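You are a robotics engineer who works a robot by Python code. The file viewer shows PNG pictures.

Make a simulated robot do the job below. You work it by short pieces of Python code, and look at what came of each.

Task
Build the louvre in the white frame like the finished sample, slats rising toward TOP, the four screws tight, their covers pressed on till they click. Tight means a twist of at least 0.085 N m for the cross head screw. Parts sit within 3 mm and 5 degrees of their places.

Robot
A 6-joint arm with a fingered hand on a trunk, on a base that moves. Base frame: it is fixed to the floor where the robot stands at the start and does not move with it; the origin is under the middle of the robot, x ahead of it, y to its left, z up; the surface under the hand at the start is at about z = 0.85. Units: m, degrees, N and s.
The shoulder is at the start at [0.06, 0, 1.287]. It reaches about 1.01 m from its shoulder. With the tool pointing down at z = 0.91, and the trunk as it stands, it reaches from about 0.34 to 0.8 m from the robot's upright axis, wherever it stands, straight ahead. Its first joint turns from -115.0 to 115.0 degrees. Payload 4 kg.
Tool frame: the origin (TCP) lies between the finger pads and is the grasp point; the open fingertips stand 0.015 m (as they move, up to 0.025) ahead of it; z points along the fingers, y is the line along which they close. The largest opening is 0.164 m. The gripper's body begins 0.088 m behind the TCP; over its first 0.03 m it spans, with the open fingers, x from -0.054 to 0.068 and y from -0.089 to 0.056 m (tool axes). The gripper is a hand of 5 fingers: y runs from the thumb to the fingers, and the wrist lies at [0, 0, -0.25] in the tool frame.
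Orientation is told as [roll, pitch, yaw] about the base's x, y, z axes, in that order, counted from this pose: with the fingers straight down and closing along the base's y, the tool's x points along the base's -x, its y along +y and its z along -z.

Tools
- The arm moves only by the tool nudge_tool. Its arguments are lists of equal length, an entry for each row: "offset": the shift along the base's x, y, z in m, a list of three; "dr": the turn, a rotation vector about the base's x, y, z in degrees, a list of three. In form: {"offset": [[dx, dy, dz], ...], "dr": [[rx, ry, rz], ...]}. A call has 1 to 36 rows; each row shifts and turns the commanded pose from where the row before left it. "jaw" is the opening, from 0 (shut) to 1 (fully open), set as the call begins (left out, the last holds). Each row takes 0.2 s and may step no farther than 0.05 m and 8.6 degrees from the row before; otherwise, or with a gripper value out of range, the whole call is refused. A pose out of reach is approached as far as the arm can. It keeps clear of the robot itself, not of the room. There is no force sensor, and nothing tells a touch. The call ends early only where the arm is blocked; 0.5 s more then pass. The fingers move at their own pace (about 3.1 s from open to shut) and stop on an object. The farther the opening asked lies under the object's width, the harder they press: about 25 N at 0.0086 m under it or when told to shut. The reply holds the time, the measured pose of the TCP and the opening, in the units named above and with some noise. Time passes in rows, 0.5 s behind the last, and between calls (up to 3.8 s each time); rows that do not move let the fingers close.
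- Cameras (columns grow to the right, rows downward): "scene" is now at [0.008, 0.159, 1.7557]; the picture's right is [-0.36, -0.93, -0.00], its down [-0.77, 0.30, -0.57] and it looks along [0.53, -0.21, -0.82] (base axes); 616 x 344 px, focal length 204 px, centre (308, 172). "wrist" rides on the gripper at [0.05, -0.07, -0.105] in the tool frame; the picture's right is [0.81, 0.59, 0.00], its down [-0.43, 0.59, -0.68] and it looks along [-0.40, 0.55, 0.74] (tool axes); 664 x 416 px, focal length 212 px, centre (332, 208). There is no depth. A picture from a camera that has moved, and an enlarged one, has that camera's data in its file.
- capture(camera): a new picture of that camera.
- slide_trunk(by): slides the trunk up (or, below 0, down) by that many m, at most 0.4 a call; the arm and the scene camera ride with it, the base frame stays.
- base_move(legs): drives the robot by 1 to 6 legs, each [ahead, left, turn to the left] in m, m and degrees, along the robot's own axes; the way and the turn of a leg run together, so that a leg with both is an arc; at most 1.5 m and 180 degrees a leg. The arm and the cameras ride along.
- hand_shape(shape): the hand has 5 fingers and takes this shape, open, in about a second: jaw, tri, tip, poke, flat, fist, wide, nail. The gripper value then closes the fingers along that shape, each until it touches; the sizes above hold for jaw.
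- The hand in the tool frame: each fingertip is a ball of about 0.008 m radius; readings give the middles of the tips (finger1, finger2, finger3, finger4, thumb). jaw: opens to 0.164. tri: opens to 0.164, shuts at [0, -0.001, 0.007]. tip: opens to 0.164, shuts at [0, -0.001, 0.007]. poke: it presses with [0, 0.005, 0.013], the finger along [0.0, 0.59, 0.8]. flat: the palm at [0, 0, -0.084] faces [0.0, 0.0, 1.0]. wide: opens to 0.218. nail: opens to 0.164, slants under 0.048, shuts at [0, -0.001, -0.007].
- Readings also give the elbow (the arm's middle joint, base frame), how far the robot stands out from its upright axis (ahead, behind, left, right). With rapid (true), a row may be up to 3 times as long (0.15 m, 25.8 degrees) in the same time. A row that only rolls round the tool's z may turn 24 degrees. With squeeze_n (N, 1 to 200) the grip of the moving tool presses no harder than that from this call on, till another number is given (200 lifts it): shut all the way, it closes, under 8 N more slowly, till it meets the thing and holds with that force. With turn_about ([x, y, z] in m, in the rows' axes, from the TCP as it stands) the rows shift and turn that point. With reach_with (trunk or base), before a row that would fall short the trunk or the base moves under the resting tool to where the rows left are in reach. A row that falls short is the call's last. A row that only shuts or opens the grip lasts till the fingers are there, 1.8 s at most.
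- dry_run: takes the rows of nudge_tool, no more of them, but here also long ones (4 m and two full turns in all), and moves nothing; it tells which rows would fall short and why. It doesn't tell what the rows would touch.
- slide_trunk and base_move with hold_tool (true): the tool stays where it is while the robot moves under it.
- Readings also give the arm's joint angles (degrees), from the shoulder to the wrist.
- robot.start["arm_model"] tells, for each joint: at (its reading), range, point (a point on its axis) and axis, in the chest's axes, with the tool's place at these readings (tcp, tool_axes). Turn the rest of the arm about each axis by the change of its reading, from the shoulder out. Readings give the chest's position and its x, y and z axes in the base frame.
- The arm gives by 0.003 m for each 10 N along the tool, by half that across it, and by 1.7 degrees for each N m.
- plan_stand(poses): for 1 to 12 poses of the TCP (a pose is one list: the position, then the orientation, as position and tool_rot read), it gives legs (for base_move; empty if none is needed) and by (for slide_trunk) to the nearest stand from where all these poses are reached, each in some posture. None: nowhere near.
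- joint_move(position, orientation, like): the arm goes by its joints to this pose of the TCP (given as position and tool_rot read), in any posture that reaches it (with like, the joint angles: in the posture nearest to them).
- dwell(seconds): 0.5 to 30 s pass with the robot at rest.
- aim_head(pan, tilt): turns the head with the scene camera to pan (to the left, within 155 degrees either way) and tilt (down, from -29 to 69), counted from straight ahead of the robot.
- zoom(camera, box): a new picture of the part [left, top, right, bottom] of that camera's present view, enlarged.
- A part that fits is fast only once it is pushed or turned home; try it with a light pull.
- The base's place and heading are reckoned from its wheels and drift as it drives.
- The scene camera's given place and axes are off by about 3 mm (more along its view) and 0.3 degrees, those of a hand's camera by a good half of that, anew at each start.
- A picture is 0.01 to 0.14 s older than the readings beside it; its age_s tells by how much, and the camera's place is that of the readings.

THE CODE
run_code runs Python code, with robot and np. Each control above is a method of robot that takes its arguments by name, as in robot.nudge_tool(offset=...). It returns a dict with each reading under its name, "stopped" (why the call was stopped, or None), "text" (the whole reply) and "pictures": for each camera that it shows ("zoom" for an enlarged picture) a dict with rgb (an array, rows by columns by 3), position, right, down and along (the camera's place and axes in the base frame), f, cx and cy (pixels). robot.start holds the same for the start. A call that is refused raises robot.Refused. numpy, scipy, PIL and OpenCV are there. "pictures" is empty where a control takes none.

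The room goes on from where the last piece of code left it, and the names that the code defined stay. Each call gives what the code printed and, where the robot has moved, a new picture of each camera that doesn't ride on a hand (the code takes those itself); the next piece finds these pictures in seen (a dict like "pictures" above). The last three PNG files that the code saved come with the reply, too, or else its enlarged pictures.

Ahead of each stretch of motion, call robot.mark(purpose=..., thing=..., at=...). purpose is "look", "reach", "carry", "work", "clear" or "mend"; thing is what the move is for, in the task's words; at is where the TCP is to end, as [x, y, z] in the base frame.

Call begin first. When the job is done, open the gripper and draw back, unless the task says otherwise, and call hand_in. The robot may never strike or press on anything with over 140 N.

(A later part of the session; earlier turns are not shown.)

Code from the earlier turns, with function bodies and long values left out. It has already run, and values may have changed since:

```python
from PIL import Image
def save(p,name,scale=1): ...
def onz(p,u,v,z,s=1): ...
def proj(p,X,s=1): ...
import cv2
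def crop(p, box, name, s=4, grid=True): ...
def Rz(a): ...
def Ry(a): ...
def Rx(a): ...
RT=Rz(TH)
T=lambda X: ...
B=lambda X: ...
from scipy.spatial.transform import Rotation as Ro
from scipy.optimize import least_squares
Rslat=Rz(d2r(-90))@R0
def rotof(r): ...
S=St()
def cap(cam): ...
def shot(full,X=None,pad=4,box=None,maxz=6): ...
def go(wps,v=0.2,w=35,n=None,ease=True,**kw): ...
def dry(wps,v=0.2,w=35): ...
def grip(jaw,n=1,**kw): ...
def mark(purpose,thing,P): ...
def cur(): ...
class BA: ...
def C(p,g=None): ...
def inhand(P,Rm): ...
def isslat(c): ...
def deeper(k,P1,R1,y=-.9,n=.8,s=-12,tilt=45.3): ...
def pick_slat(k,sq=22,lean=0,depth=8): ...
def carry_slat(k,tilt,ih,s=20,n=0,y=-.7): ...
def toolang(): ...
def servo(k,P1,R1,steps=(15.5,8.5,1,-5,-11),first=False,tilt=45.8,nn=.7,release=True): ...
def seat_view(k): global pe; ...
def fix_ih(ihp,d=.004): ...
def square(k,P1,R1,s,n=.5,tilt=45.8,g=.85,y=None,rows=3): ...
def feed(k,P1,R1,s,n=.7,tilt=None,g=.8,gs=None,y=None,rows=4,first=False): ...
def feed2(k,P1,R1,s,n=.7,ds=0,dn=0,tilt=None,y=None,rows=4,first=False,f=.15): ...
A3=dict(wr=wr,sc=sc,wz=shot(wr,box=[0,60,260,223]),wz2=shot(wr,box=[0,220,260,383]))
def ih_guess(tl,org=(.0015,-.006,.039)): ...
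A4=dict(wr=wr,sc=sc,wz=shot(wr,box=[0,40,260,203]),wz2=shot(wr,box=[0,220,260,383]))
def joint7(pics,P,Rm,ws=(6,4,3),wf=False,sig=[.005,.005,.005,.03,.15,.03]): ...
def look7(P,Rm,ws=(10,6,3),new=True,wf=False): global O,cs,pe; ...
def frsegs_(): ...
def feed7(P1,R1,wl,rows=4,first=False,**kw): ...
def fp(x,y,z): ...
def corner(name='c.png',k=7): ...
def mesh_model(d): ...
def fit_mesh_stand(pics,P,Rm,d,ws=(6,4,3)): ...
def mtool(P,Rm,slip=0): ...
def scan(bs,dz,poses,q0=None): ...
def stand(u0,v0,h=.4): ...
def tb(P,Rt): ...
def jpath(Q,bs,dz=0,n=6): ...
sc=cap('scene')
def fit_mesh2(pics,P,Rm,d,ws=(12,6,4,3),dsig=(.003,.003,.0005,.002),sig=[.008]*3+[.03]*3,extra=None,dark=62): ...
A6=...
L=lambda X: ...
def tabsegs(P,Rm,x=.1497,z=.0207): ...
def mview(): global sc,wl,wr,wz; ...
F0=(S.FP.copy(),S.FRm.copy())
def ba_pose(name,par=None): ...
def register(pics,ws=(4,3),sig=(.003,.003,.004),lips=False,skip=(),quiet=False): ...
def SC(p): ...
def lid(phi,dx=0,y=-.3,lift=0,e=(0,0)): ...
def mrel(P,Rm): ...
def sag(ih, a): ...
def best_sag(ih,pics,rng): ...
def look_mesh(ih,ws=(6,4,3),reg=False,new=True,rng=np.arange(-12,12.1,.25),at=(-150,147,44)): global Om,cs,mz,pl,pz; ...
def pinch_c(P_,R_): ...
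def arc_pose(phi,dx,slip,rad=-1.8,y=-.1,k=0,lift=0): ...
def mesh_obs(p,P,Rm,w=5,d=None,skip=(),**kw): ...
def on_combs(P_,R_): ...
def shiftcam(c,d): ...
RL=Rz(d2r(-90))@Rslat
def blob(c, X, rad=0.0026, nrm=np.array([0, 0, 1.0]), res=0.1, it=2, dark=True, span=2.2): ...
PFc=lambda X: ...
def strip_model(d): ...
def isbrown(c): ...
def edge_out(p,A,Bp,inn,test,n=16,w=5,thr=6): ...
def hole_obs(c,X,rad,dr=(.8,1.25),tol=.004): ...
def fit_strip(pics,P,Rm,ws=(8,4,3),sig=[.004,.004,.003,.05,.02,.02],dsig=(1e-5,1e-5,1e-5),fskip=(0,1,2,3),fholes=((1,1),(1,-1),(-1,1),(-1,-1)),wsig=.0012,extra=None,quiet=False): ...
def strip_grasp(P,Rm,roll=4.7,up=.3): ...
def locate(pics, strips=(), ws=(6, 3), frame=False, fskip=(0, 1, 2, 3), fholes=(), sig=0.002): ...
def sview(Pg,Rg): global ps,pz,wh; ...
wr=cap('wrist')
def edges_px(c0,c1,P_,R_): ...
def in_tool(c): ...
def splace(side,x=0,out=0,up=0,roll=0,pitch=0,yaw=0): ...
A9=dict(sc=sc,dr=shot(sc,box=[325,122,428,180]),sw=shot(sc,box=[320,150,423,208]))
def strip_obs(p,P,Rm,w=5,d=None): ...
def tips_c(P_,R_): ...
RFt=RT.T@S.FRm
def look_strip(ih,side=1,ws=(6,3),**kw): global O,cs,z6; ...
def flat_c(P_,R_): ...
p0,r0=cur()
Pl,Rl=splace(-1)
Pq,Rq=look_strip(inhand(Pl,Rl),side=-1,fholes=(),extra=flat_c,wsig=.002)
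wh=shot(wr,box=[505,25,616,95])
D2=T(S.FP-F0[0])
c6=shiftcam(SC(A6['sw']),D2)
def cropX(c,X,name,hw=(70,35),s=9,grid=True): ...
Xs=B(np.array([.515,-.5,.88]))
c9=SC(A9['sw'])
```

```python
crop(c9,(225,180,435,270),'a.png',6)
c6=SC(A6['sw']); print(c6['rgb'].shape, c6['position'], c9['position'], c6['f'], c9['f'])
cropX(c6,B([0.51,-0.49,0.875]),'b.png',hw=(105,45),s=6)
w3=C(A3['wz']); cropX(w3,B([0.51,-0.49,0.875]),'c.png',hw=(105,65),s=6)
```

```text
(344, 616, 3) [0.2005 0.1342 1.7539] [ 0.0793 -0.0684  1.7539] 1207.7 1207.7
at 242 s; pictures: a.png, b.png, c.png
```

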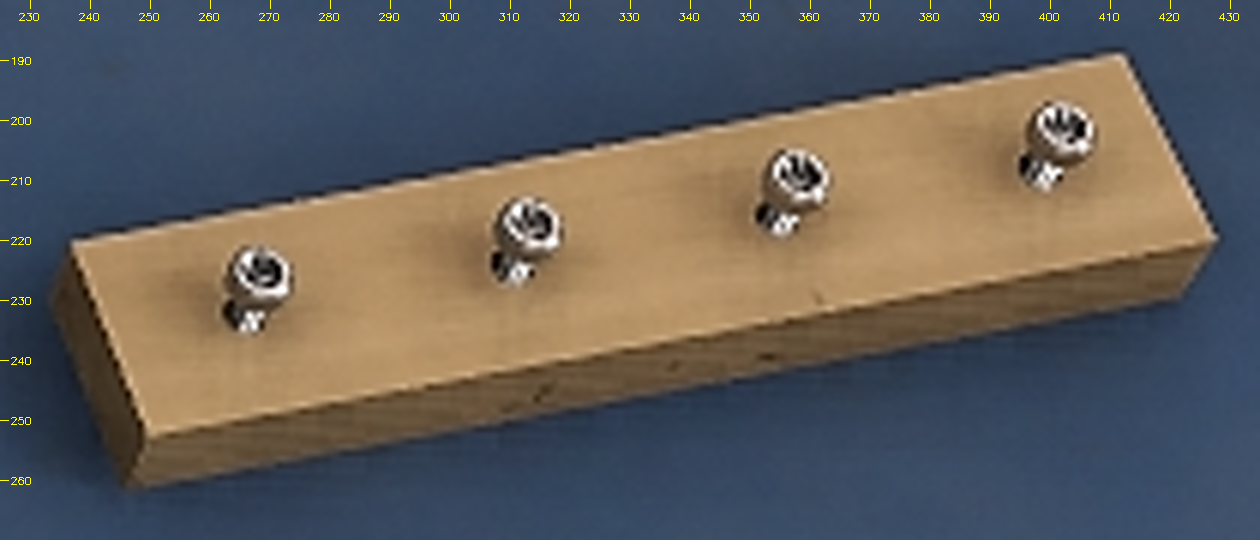

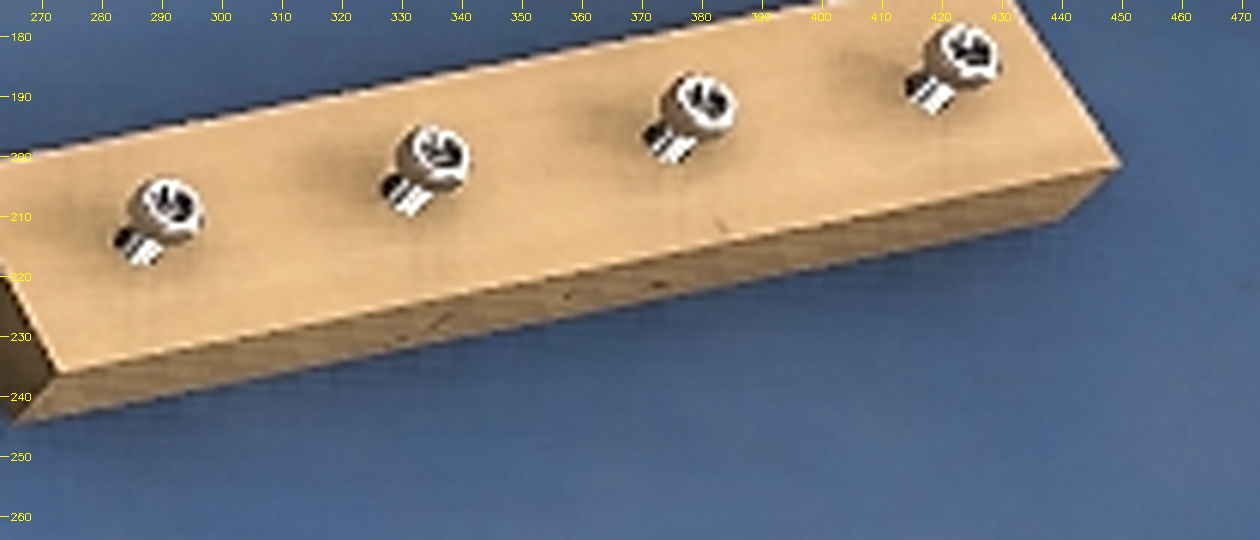

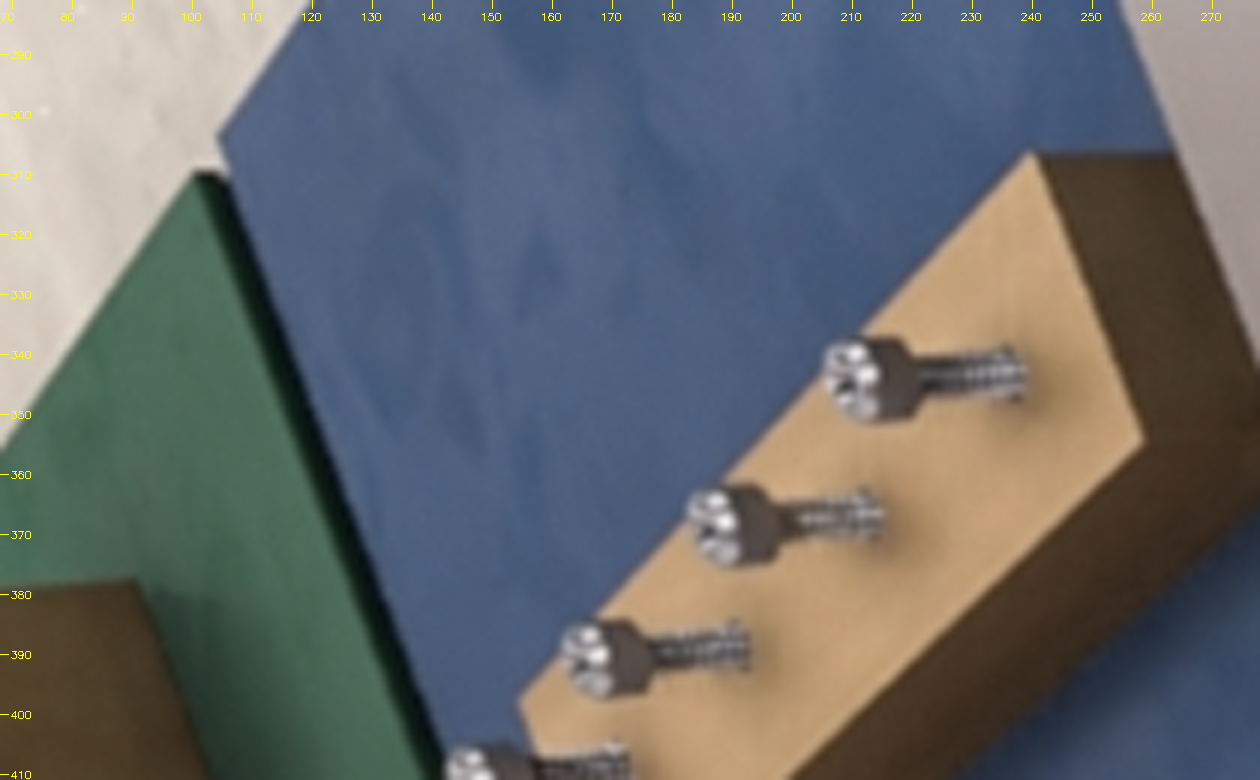

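```python
def hgt(c,base_px,top_px,z0):
    Xb=onz(c,*base_px,z0)
    f=least_squares(lambda h:proj(c,Xb+[0,0,h[0]])-top_px,[.01]); return T(Xb),f.x[0],f.fun
print(hgt(c9,(246.2,262),(249.7,252.8),.85)); print(hgt(c9,(421.7,229.7),(427.8,219.7),.85))
zb=0.868
for q in [(237,220.2),(412.5,188.7),(427.8,219.7),(249.7,252.8)]: print('blk',T(onz(c9,*q,zb)))
for q in [(239.8,306.2),(258.7,354.2),(154.2,398.2)]: print('w3 blk',T(onz(w3,*q,zb)))
print(hgt(w3,(237.2,343.3),(209.8,344.3),zb)); print(hgt(w3,(213.3,367),(187,368.7),zb));print(hgt(w3,(191.2,388.7),(165.8,391),zb))
print(hgt(w3,(237.2,343.3),(218.5,344.0),zb))
for z in (.885,.887,.889):
  print(z,[T(onz(c9,*q,z)).round(4) for q in [(268.3,225.0),(313.3,217.0),(358.2,209.0),(402.2,201.0)]])
X=B([.51,-.44,.886]);print('w3 mm/px',(X-w3['position'])@w3['along']/w3['f']*1000, 'c9',(X-c9['position'])@c9['along']/c9['f']*1000)
```

```text
(array([ 0.5173, -0.4128,  0.85  ]), np.float64(0.01563846011715825), array([0.4711, 0.2081]))
(array([ 0.5166, -0.5716,  0.85  ]), np.float64(0.016521454680197455), array([0.3476, 0.2294]))
blk [ 0.5484 -0.412   0.868 ]
blk [ 0.5477 -0.571   0.868 ]
blk [ 0.5161 -0.5706  0.868 ]
blk [ 0.5164 -0.4115  0.868 ]
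w3 blk [ 0.5178 -0.4114  0.868 ]
w3 blk [ 0.5497 -0.4111  0.868 ]
w3 blk [ 0.5173 -0.5701  0.868 ]
(array([ 0.5342, -0.4305,  0.868 ]), np.float64(0.01162307680447506), array([0.0197, 0.3891]))
(array([ 0.5338, -0.4702,  0.868 ]), np.float64(0.011381903108032262), array([0.0248, 0.3219]))
(array([ 0.5333, -0.5103,  0.868 ]), np.float64(0.011226665098054036), array([0.0229, 0.2296]))
(array([ 0.5342, -0.4305,  0.868 ]), np.float64(0.008013796576393204), array([0.0126, 0.2481]))
0.885 [array([ 0.53  , -0.4289,  0.885 ]), array([ 0.5297, -0.4684,  0.885 ]), array([ 0.5294, -0.5081,  0.885 ]), array([ 0.5293, -0.5474,  0.885 ])]
0.887 [array([ 0.529 , -0.4281,  0.887 ]), array([ 0.5287, -0.4674,  0.887 ]), array([ 0.5284, -0.5071,  0.887 ]), array([ 0.5282, -0.5463,  0.887 ])]
0.889 [array([ 0.528 , -0.4272,  0.889 ]), array([ 0.5277, -0.4665,  0.889 ]), array([ 0.5274, -0.506 ,  0.889 ]), array([ 0.5272, -0.5452,  0.889 ])]
w3 mm/px 0.5976354288377053 c9 0.8211541195683596
at 242 s; pictures: none, as the robot has not moved
```

```python
print(Rslat, RL)
P0,R0c=cur(); print(P0)
SCR=[np.array([.532,-.4315-.04*i,.8795]) for i in range(4)]
Ph=SCR[0]+[0.003,0,0.040]
wps=[(P0+[0,0,.03],R0c),(np.array([.60,-.27,.965]),Rz(np.radians(35))@RL),(Ph+[0.005,0.02,.025],Rz(np.radians(85))@RL),(Ph,Rslat)]
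dry(wps,v=.22,w=40)
```

```text
[[-0.  1.  0.]
 [ 1.  0.  0.]
 [ 0.  0. -1.]] [[ 1.  0.  0.]
 [ 0. -1.  0.]
 [ 0.  0. -1.]]
[ 0.6316 -0.1905  0.9094]
16 every row is in reach
fingertips at the last pose, as now bent (base frame): [[0.438, -0.408, 0.921], [0.483, -0.499, 0.912], [0.477, -0.538, 0.912], [0.403, -0.611, 0.921], [0.42, -0.509, 0.912]]
at 242 s; pictures: scene
```

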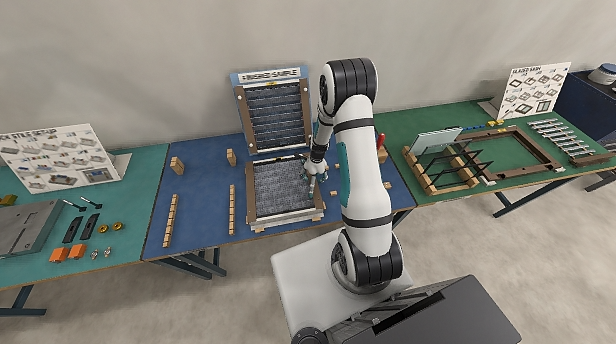

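```python
mark('clear','right strip',P0+[0,0,.03])
go([(P0+[0,0,.03],R0c)],v=.08,n=3,ease=False)
mark('reach','first screw',SCR[0]+[0,0,.005])
go(wps[1:],v=.22,w=40,jaw=.18)
mview(); save(wr,'wr.png',2)
z=shot(wr,B(SCR[0]),pad=50); save(z,'z.png',2)
print(S.r['fingertips'])
```

```text
t 243.5 stopped None | TCP(table) [ 0.6281 -0.1912  0.9401] cmd-meas mm [ 3.5  0.7 -0.7] rot err [-0.04  0.13  0.15] w 0.053 q [ 10.  39.   0. 116.  12.  25.  79.] chest z 1.2873
t 247.6 stopped None | TCP(table) [ 0.532  -0.4314  0.9188] cmd-meas mm [ 3.  -0.1  0.7] rot err [-0.5  -0.1   0.15] w 0.0307 q [ 42.  39.   0. 120.   1.  20. -33.] chest z 1.2864
[[0.1136, -0.0368, -0.0113], [0.0133, 0.0183, 0.0053], [-0.0128, 0.0179, 0.0055], [-0.1081, -0.0353, -0.0071], [-0.0011, -0.0225, 0.0063]]
at 248 s; pictures: scene, wr.png, z.png
```

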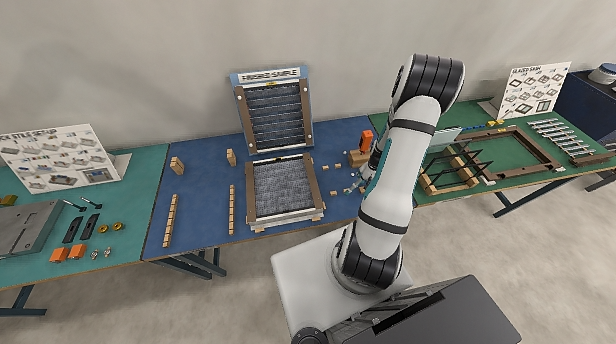

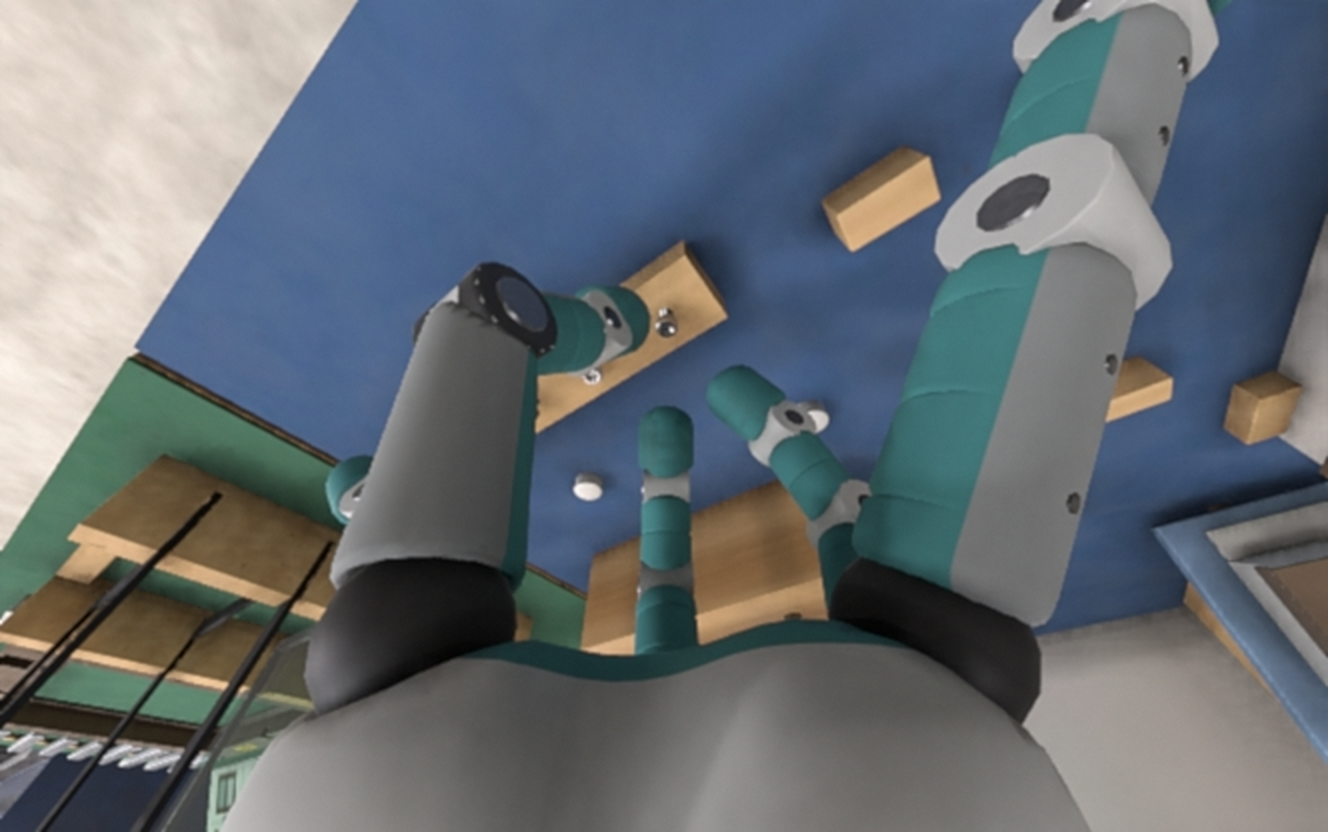

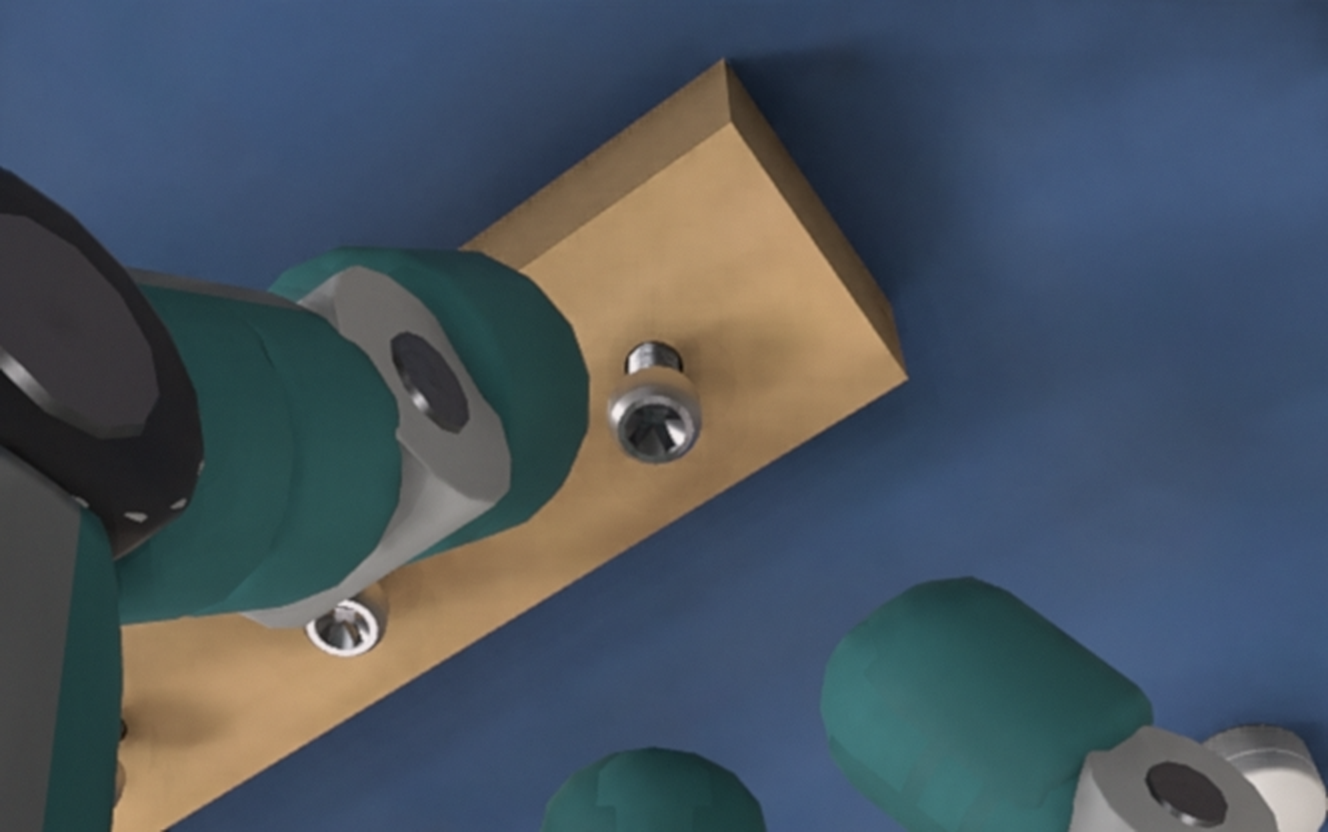

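```python
cz=C(z); crop(cz,(290,160,370,245),'a.png',10)
for zb in (.866,.867,.868):
    a=onz(cz,731/2,123/2,zb);b=onz(cz,908/2,378/2,zb);print(zb,T(a),T(b),np.linalg.norm(a-b))
print(hgt(cz,(724/2,58/2),(731/2,123/2),.85))
zb=.867
print(hgt(cz,(654/2,365.5/2),(655/2,426/2),zb))
X=B([.532,-.4315,.878]);print('mm/px',(X-cz['position'])@cz['along']/cz['f']*1000)
S1=dict(z=z,wr=wr,P=S.P.copy(),R=S.R.copy())
print(C(wr)['position']-wr['position'])
```

```text
0.866 [ 0.5177 -0.4154  0.866 ] [ 0.5496 -0.4155  0.866 ] 0.03187878828329982
0.867 [ 0.5174 -0.4152  0.867 ] [ 0.549  -0.4153  0.867 ] 0.031678658140809425
0.868 [ 0.517 -0.415  0.868] [ 0.5485 -0.4151  0.868 ] 0.031478527998318975
(array([ 0.5176, -0.4153,  0.85  ]), np.float64(0.01626342520310309), array([ 0.133 , -0.0149]))
(array([ 0.5329, -0.435 ,  0.867 ]), np.float64(0.011630880612530894), array([ 0.1787, -0.004 ]))
mm/px 0.18749153952810674
[-0.0004 -0.0021  0.0001]
at 248 s; pictures: a.png
```

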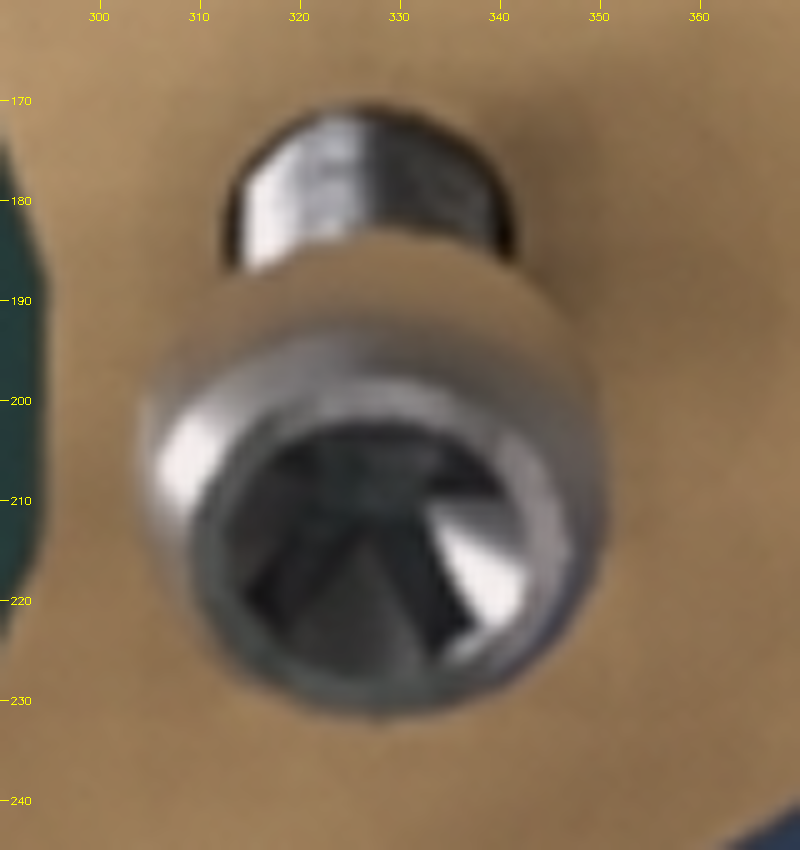

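```python
def camtool(p):
    return S.R.T@(np.array(p['position'])-S.P), S.R.T@np.array([p['right'],p['down'],p['along']]).T
print(camtool(z)); print(camtool(cz)); print(camtool(wr)[0])
print(BA.par)
Xs=onz(cz,327,182.7,.8662); print(T(Xs), S.R.T@(Xs-S.P))
Xs0=onz(z,327,182.7,.8662); print(T(Xs0), S.R.T@(Xs0-S.P))
ft=np.array(S.r['fingertips'])
im=cv2.resize(cz['rgb'],None,fx=2,fy=2,interpolation=cv2.INTER_CUBIC)
for c,col in((cz,(255,255,0)),(z,(255,0,0))):
  for f_ in ft[[1,2,4]]:
    X=S.P+S.R@f_; q=proj(c,X)*2; r=.008/((X-c['position'])@c['along'])*c['f']*2
    cv2.circle(im,tuple(int(round(t)) for t in q),int(r),col,1)
  for zz in (0,.01,.02,.03,.04,.05):
    q=proj(c,S.P+S.R@[0,0,zz])*2; cv2.circle(im,tuple(int(round(t)) for t in q),3,col,1)
Image.fromarray(im).save('a.png')
```

```text
(array([ 0.0484, -0.0702, -0.1059]), array([[ 0.8085, -0.4338, -0.3976],
       [ 0.5885,  0.5959,  0.5465],
       [-0.0001, -0.6758,  0.7371]]))
(array([ 0.0462, -0.0702, -0.106 ]), array([[ 0.8094, -0.4335, -0.3961],
       [ 0.5872,  0.5966,  0.547 ],
       [-0.0008, -0.6753,  0.7375]]))
[ 0.0484 -0.0702 -0.1059]
{'scene': array([-0.0012,  0.0005,  0.0014,  0.0008, -0.0011,  0.0062]), 'wrist': array([-0.0018,  0.001 ,  0.0008,  0.0006,  0.0016, -0.0007]), 'zt': array([0.0002]), 'fdim': array([-0.0002,  0.0001,  0.0006,  0.0006,  0.0002,  0.0003,  0.0005, -0.    ]), 'frame': array([ 0.0017,  0.0029, -0.0065]), 'combN': array([ 0.0031,  0.0017, -0.0072]), 'combF': array([ 0.0026,  0.0026, -0.0072]), 'S0': array([-0.    , -0.    ,  0.    ,  0.0002, -0.0001, -0.    ]), 'st0': array([0.0005, 0.0008, 0.0003]), 'S1': array([-0.    ,  0.    , -0.    , -0.    ,  0.    ,  0.0002]), 'W1': array([ 0.0001,  0.0006,  0.0014, -0.0007,  0.0002, -0.0003]), 'W0': array([ 0.0002, -0.0003,  0.0001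,  0.0004,  0.0009, -0.0005]), 'W2': array([-0.0008,  0.    , -0.0002,  0.0008,  0.0006, -0.0005]), 'S3': array([ 0.,  0., -0., -0.,  0., -0.]), 'W3': array([-0.    , -0.0004, -0.0004,  0.0004,  0.0001, -0.0004]), 'W4': array([-0.0005,  0.0007,  0.    , -0.0011, -0.0006,  0.0011]), 'h5': array([-0.0021,  0.0005,  0.0012, -0.0013, -0.0084,  0.0059]), 'S5': array([-0.    ,  0.    ,  0.    , -0.0001, -0.    ,  0.    ]), 'W5': array([ 0.0004, -0.0002, -0.0007,  0.0008,  0.0004, -0.0001]), 'h3': array([-0.0005,  0.0003,  0.0002,  0.0009,  0.0002, -0.0006])}
[ 0.5332 -0.4352  0.8662] [-0.0043  0.0014  0.0526]
[ 0.5332 -0.4333  0.8662] [-0.0023  0.0013  0.0526]
at 248 s; pictures: a.png
```

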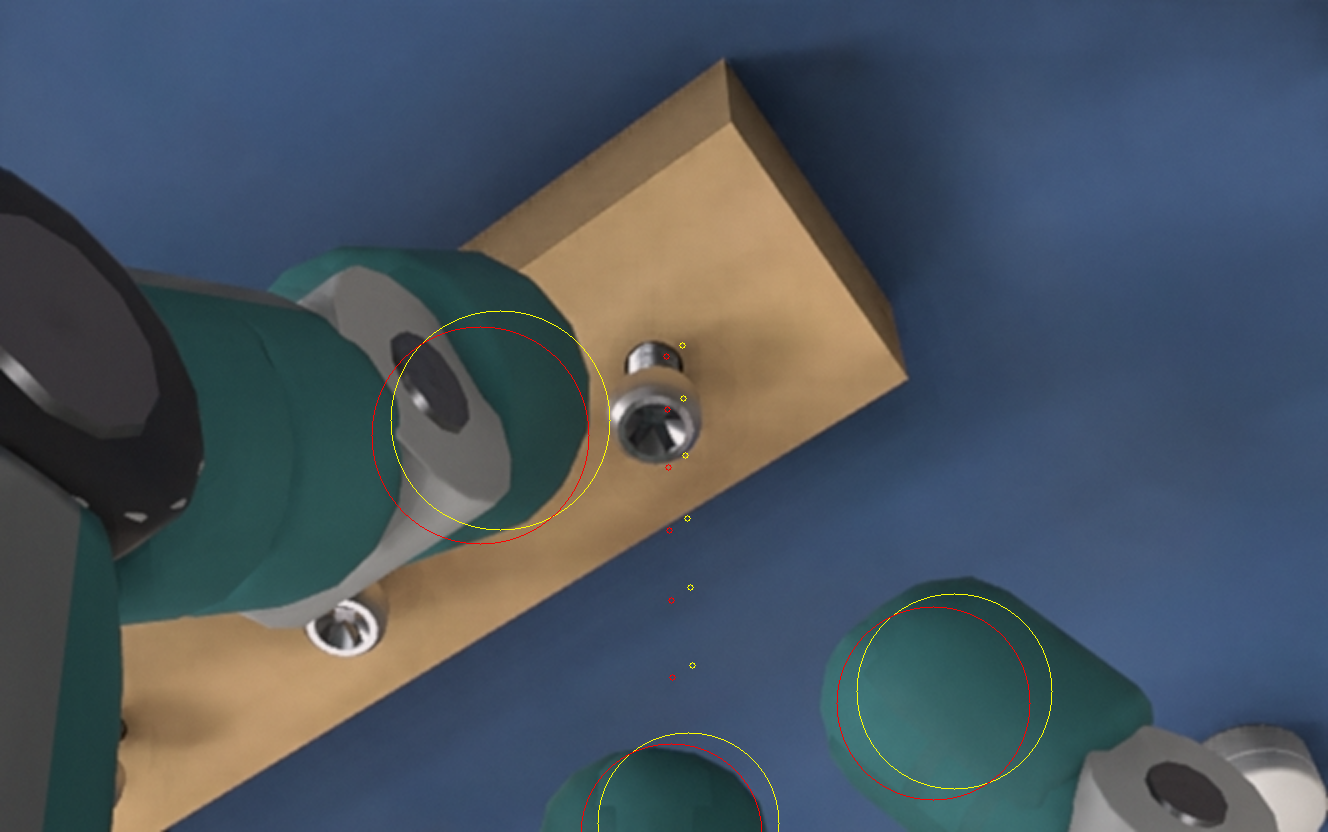

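```python
L=[]
for i in range(8):
    r=robot.capture(camera='wrist'); p=r['pictures']['wrist']
    if 'position' in r:
        P_=np.array(r['position']);R_=rotof(r)
        print(T(P_).round(4),r['tool_rot'],(R_.T@(np.array(p['position'])-P_)).round(4),T(p['position']).round(4),r.get('fingertips'))
    else: print(r.keys(),T(p['position']).round(4),p['along'])
```

```text
dict_keys(['stopped', 'text', 'taken', 'pictures']) [ 0.4621 -0.3837  1.0252] [ 0.4723 -0.4766 -0.7415]
dict_keys(['stopped', 'text', 'taken', 'pictures']) [ 0.4621 -0.3837  1.0252] [ 0.4723 -0.4766 -0.7415]
dict_keys(['stopped', 'text', 'taken', 'pictures']) [ 0.4621 -0.3837  1.0252] [ 0.4723 -0.4766 -0.7415]
dict_keys(['stopped', 'text', 'taken', 'pictures']) [ 0.4621 -0.3837  1.0252] [ 0.4723 -0.4766 -0.7415]
dict_keys(['stopped', 'text', 'taken', 'pictures']) [ 0.4621 -0.3837  1.0252] [ 0.4723 -0.4766 -0.7415]
dict_keys(['stopped', 'text', 'taken', 'pictures']) [ 0.4621 -0.3837  1.0252] [ 0.4723 -0.4766 -0.7415]
dict_keys(['stopped', 'text', 'taken', 'pictures']) [ 0.4621 -0.3837  1.0252] [ 0.4723 -0.4766 -0.7415]
dict_keys(['stopped', 'text', 'taken', 'pictures']) [ 0.4621 -0.3837  1.0252] [ 0.4723 -0.4766 -0.7415]
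at 248 s; pictures: none, as the robot has not moved
```

```python
def gettool(p):
    # tool pose implied by the picture's own pose and nominal mount
    M=np.array([p['right'],p['down'],p['along']]).T
    return M
print(wr.keys())
print(robot.capture(camera='wrist')['text'])
names=[k for k,v in globals().items() if isinstance(v,dict) and any(isinstance(x,dict) and x.get('cam')=='wrist' for x in v.values())]
print(names)
print(len(S.log))
# for each stored wrist picture find the logged pose nearest to it and print the mount
for k in names:
    for kk,p in globals()[k].items():
        if isinstance(p,dict) and p.get('cam')=='wrist':
            d=[np.linalg.norm(l[4].T@(np.array(p['position'])-l[3])-[.05,-.07,-.105]) for l in S.log];i=int(np.argmin(d));l=S.log[i]
            print(k,kk,l[0],(l[4].T@(np.array(p['position'])-l[3])*1000).round(1),(l[4].T@p['along']).round(4)); break
```

```text
dict_keys(['position', 'right', 'down', 'along', 'f', 'cx', 'cy', 'age_s', 'rgb', 'cam'])
taken
['Z', 'A1', 'A2', 'A3', 'A4', 'A5', 'A7', 'A8', 'S1']
123
Z wl 247.6 [  58.2 -185.5 -325.1] [0.5997 0.3024 0.7408]
A1 wr 247.6 [  59.8    6.3 -325.2] [0.5998 0.301  0.7415]
A2 wr 7.0 [  50.4  -69.5 -104.2] [-0.3989  0.5469  0.7361]
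A3 wr 142.7 [  49.7  -70.4 -106. ] [-0.3983  0.5477  0.7358]
A4 wr 159.3 [  51.8  -70.4 -103.5] [-0.3955  0.5513  0.7346]
A5 wr 175.9 [  49.7  -69.9 -105.2] [-0.3974  0.5467  0.7369]
A7 wr 202.8 [  50.2  -69.9 -104. ] [-0.3973  0.5478  0.7363]
A8 wr 207.6 [  51.1  -69.7 -103.7] [-0.3983  0.5447  0.7379]
S1 z 247.6 [  48.4  -70.2 -105.9] [-0.3976  0.5465  0.7371]
at 248 s; pictures: none, as the robot has not moved
```

```python
a36=np.radians(36); MNT_P=np.array([.0503,-.0698,-.105]); al=np.array([-np.sin(a36)*.6766,np.cos(a36)*.6766,.7364]);al/=np.linalg.norm(al);rt_=np.array([np.cos(a36),np.sin(a36),0]);MNT_R=np.array([rt_,np.cross(al,rt_),al]).T
def toolof(p):
    M=np.array([p['right'],p['down'],p['along']]).T;U_,_,Vt=np.linalg.svd(M);R_=U_@Vt@MNT_R.T
    return np.array(p['position'])-R_@MNT_P,R_
Pt,Rt_=toolof(z);print(T(Pt),T(S.P),np.degrees(T(Ro.from_matrix(Rt_@S.cR.T).as_rotvec())))
print(Rt_.T@(Xs-Pt),Rt_.T@(Xs0-Pt))
def ovl(p,name,ft,s=2):
    Pt,Rt_=toolof(p)
    im=cv2.resize(p['rgb'],None,fx=s,fy=s,interpolation=cv2.INTER_CUBIC)
    for c,col in((C(p),(255,255,0)),(p,(255,0,0))):
      for f_ in ft:
        X=Pt+Rt_@f_; q=proj(c,X)*s; r=.008/((X-c['position'])@c['along'])*c['f']*s
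        cv2.circle(im,tuple(int(round(t)) for t in q),int(r),col,1)
      for zz in (0,.01,.02,.03,.04,.05):
        q=proj(c,Pt+Rt_@[0,0,zz])*s; cv2.circle(im,tuple(int(round(t)) for t in q),3,col,1)
    Image.fromarray(im).save(name)
r_=.008+.082*.18
FT0=[np.array([r_*np.sin(a36),r_*np.cos(a36),.006]),np.array([-r_*np.sin(a36),r_*np.cos(a36),.006]),np.array([0,-r_,.006])]
z2=shot(wr,box=[270,125,410,255]); print(z2['f'],z2['rgb'].shape)
ovl(z2,'a.png',FT0)
```

```text
[ 0.5314 -0.4333  0.9196] [ 0.532  -0.4314  0.9188] [ 0.5408  0.1463 -0.199 ]
[-0.0024  0.0019  0.0533] [-0.0005  0.0019  0.0533]
677.8 (416, 664, 3)
at 248 s; pictures: a.png
```

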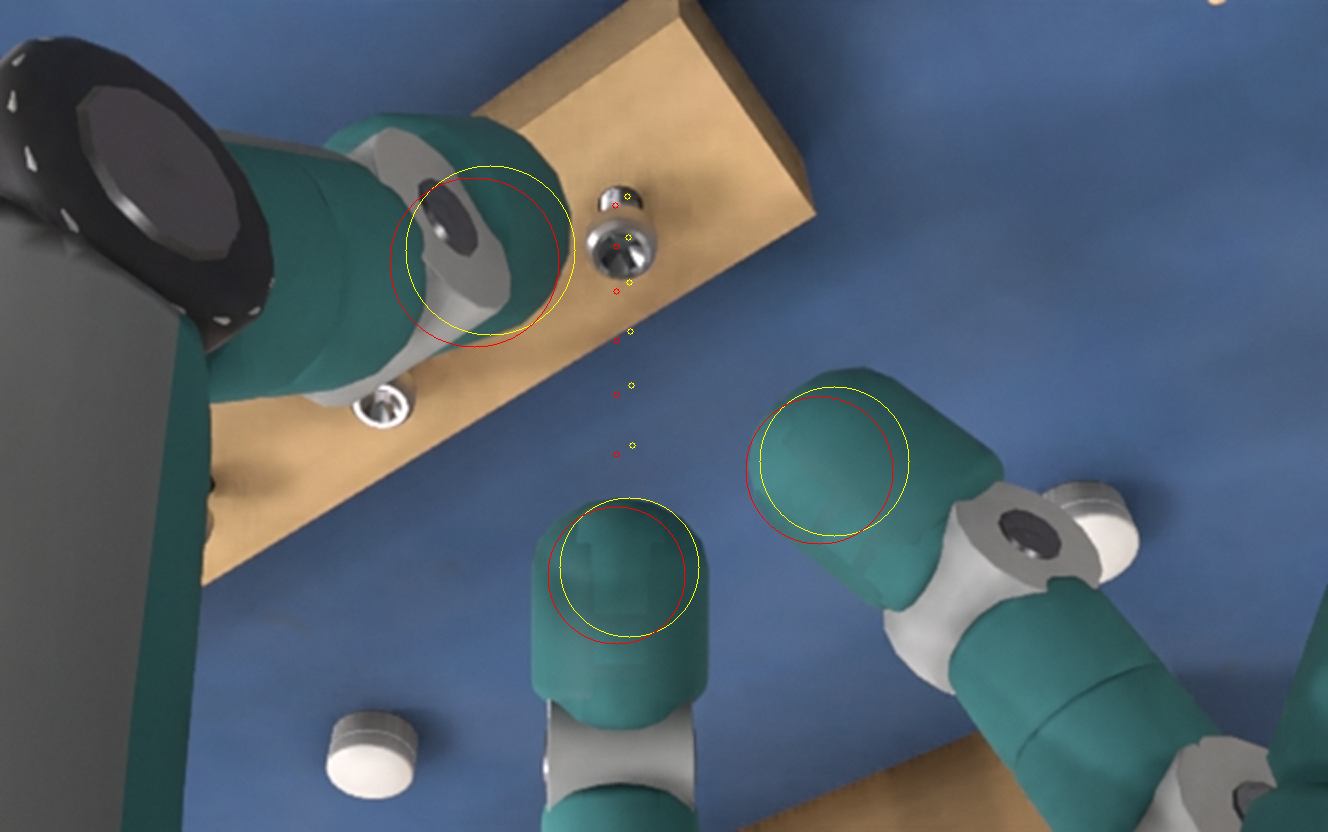

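```python
P0,R0c=cur()
Rfix=Rx(np.radians(-.4))@Ry(np.radians(-.1))@Rslat
P1=P0+np.array([2.2,-.85,-38.0])/1000
go([(P1+[0,0,.014],Rfix),(P1,Rfix)],v=.05,jaw=.11)
wr=cap('wrist');z2=shot(wr,box=[275,160,390,232]); r_=.008+.082*.11
def ftn(j,zz=.006):
    r_=.008+.082*j;return [np.array([r_*np.sin(a36),r_*np.cos(a36),zz]),np.array([-r_*np.sin(a36),r_*np.cos(a36),zz]),np.array([0,-r_,zz])]
ovl(z2,'a.png',ftn(.11)); print(S.r['fingertips']); Pt,Rt_=toolof(z2);print(T(Pt),np.degrees(T(Ro.from_matrix(Rt_@(RT@Rslat).T).as_rotvec())))
z3=shot(wr,box=[260,130,420,230]);save(z3,'b.png',2)
```

```text
t 249.1 stopped None | TCP(table) [ 0.5325 -0.4326  0.8817] cmd-meas mm [ 4.7  0.3 -0.2] rot err [-0.4  -0.1   0.05] w 0.0173 q [ 41.  45.   0. 118.   0.  16. -32.] chest z 1.2866
[[0.1122, -0.0364, -0.0096], [0.0087, 0.0132, 0.0054], [-0.01, 0.0134, 0.0059], [-0.1134, -0.0361, -0.0105], [0.0001, -0.0147, 0.006]]
[ 0.5346 -0.4345  0.8813] [-0.0556 -0.0751 -0.0806]
at 249 s; pictures: scene, a.png, b.png
```

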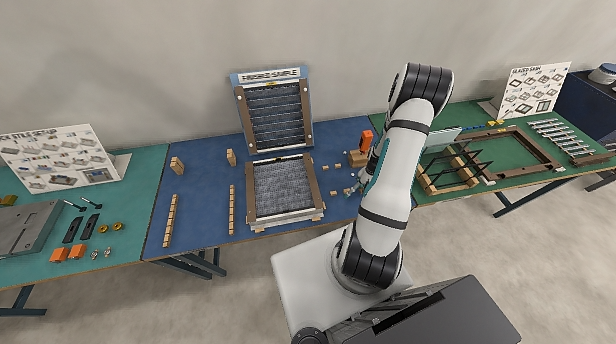

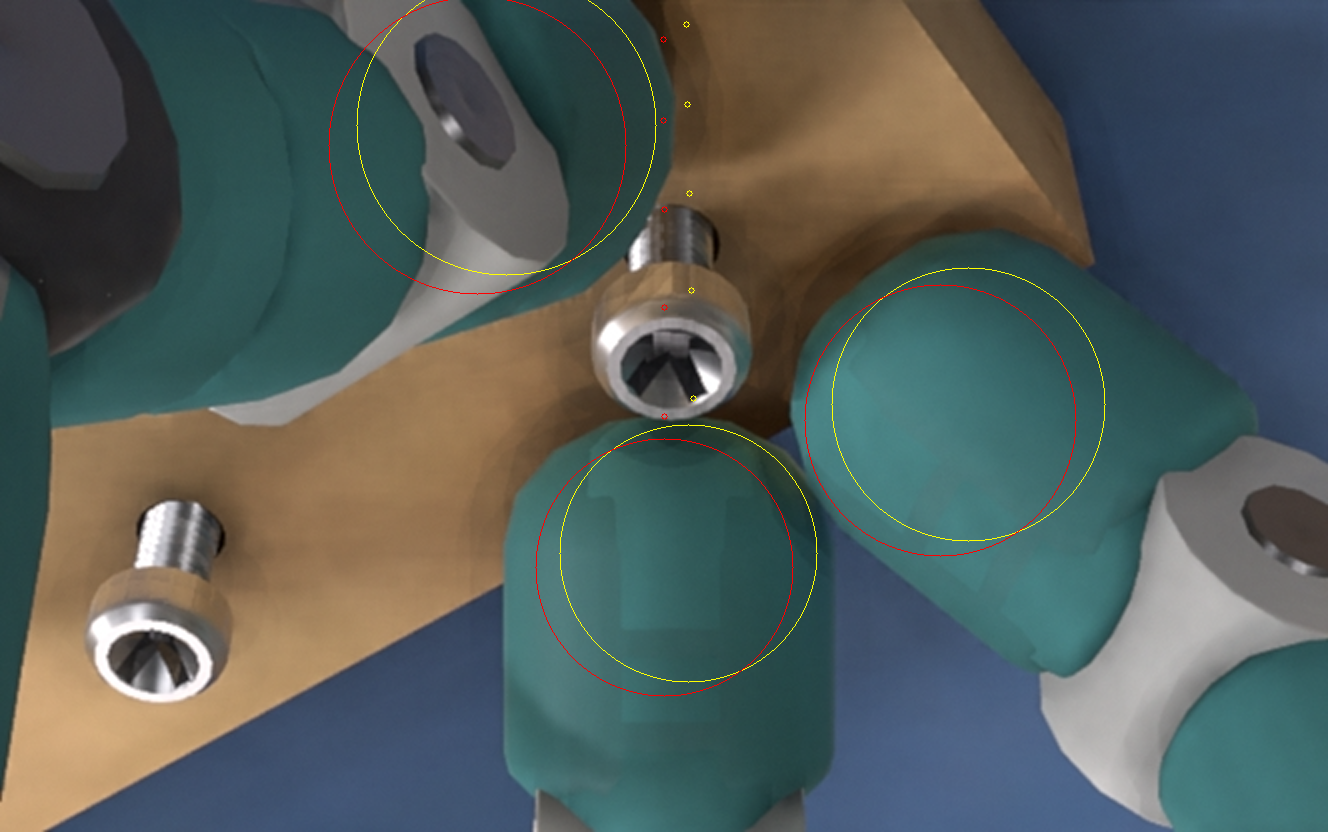

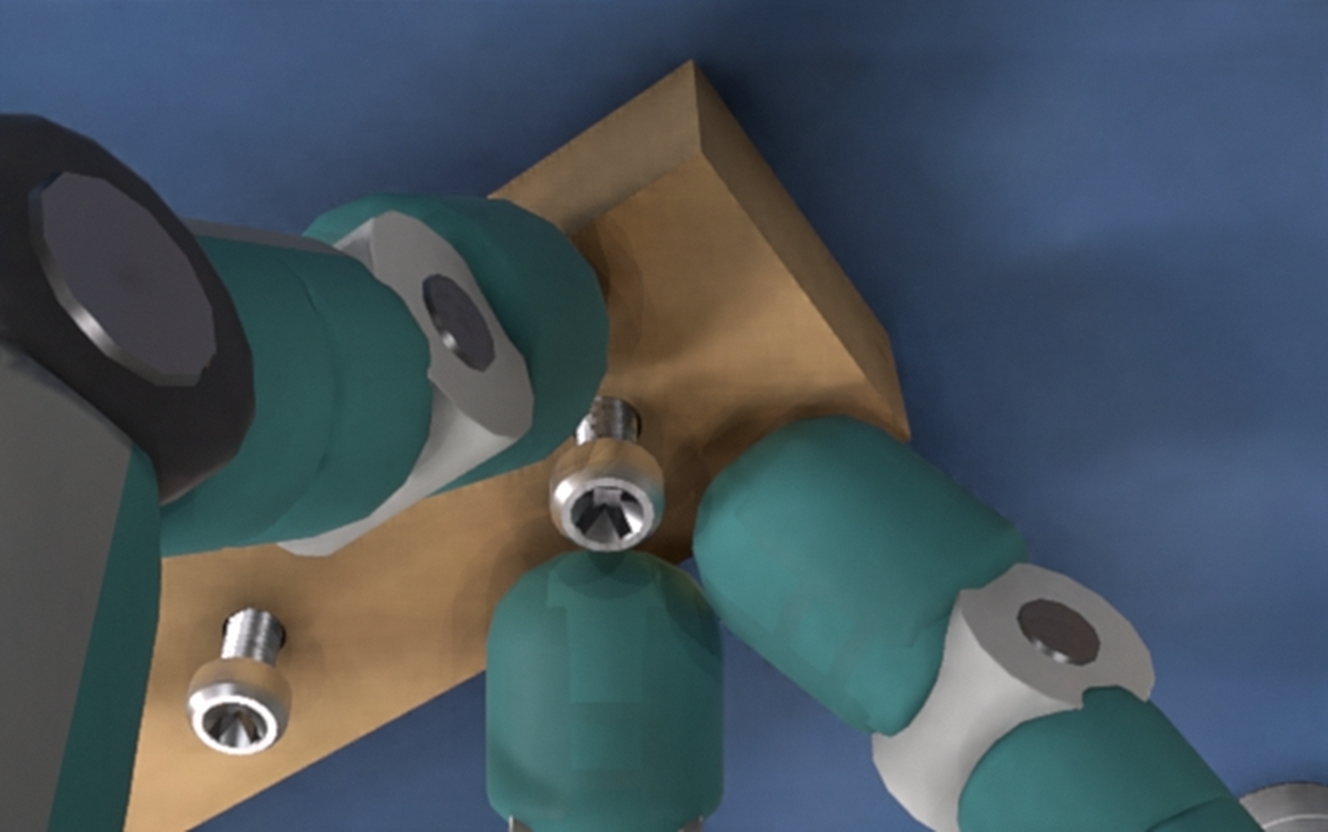

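```python
S1['z2']=z2;S1['z3']=z3
grip(0,n=3,squeeze_n=8)
wr=cap('wrist');z2=shot(wr,box=[275,160,390,232]);ovl(z2,'a.png',np.array(S.r['fingertips'])[[1,2,4]]);print(S.r['fingertips'])
```

```text
t 250.2 stopped None | TCP(table) [ 0.5323 -0.433   0.8819] cmd-meas mm [ 4.9  0.6 -0.4] rot err [-0.3   0.    0.05] w 0.0068 q [ 41.  45.   0. 118.   0.  16. -32.] chest z 1.2863
[[0.1094, -0.0344, -0.0081], [0.0058, 0.0088, 0.0055], [-0.0073, 0.0078, 0.0069], [-0.1082, -0.035, -0.0072], [0.0008, -0.0092, 0.0061]]
at 250 s; pictures: scene, a.png
```

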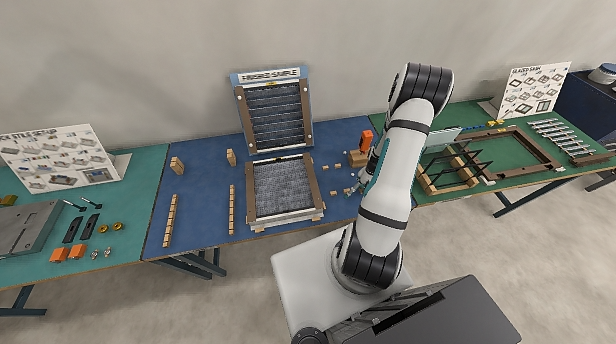

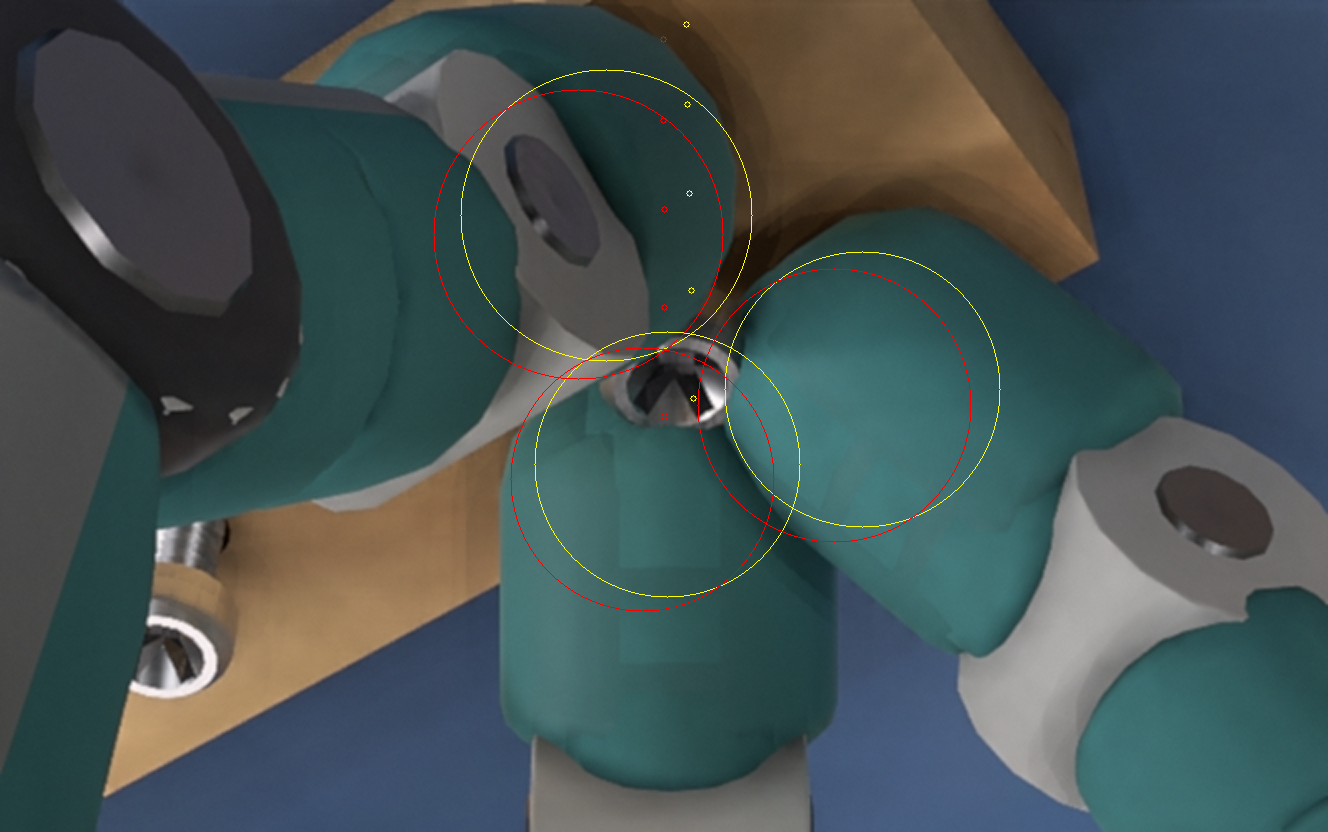

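```python
S1['z4']=z2
HOLES={'NR':(-119.3,-158.25),'FR':(119.3,-158.25),'FL':(119.3,158.25),'NL':(-119.3,158.25)}
hp=lambda k,z=49.5: S.FP+S.FRm@np.array([*HOLES[k],z])/1000
print({k:T(hp(k)).round(4) for k in HOLES})
mark('carry','first screw',T(hp('NR'))+[0,0,.015])
P0,R0c=cur()
go([(P0+[0,0,.028],R0c)],v=.035)
wr=cap('wrist');z2=shot(wr,box=[275,160,390,232]);save(z2,'a.png',2)
sc=cap('scene');sz=shot(sc,S.P,pad=10);cropX(SC(sz),S.P,'b.png',hw=(80,60),s=7)
```

```text
{'NR': array([ 0.5089, -0.1923,  0.8997]), 'FR': array([ 0.7475, -0.1935,  0.8997]), 'FL': array([0.7491, 0.123 , 0.8997]), 'NL': array([0.5105, 0.1242, 0.8997])}
t 251.8 stopped None | TCP(table) [ 0.5337 -0.4338  0.9087] cmd-meas mm [3.5 1.4 0.8] rot err [-0.3   0.    0.05] w 0.0057 q [ 41.  41.   0. 120.   0.  19. -32.] chest z 1.2864
at 252 s; pictures: scene, a.png, b.png
```

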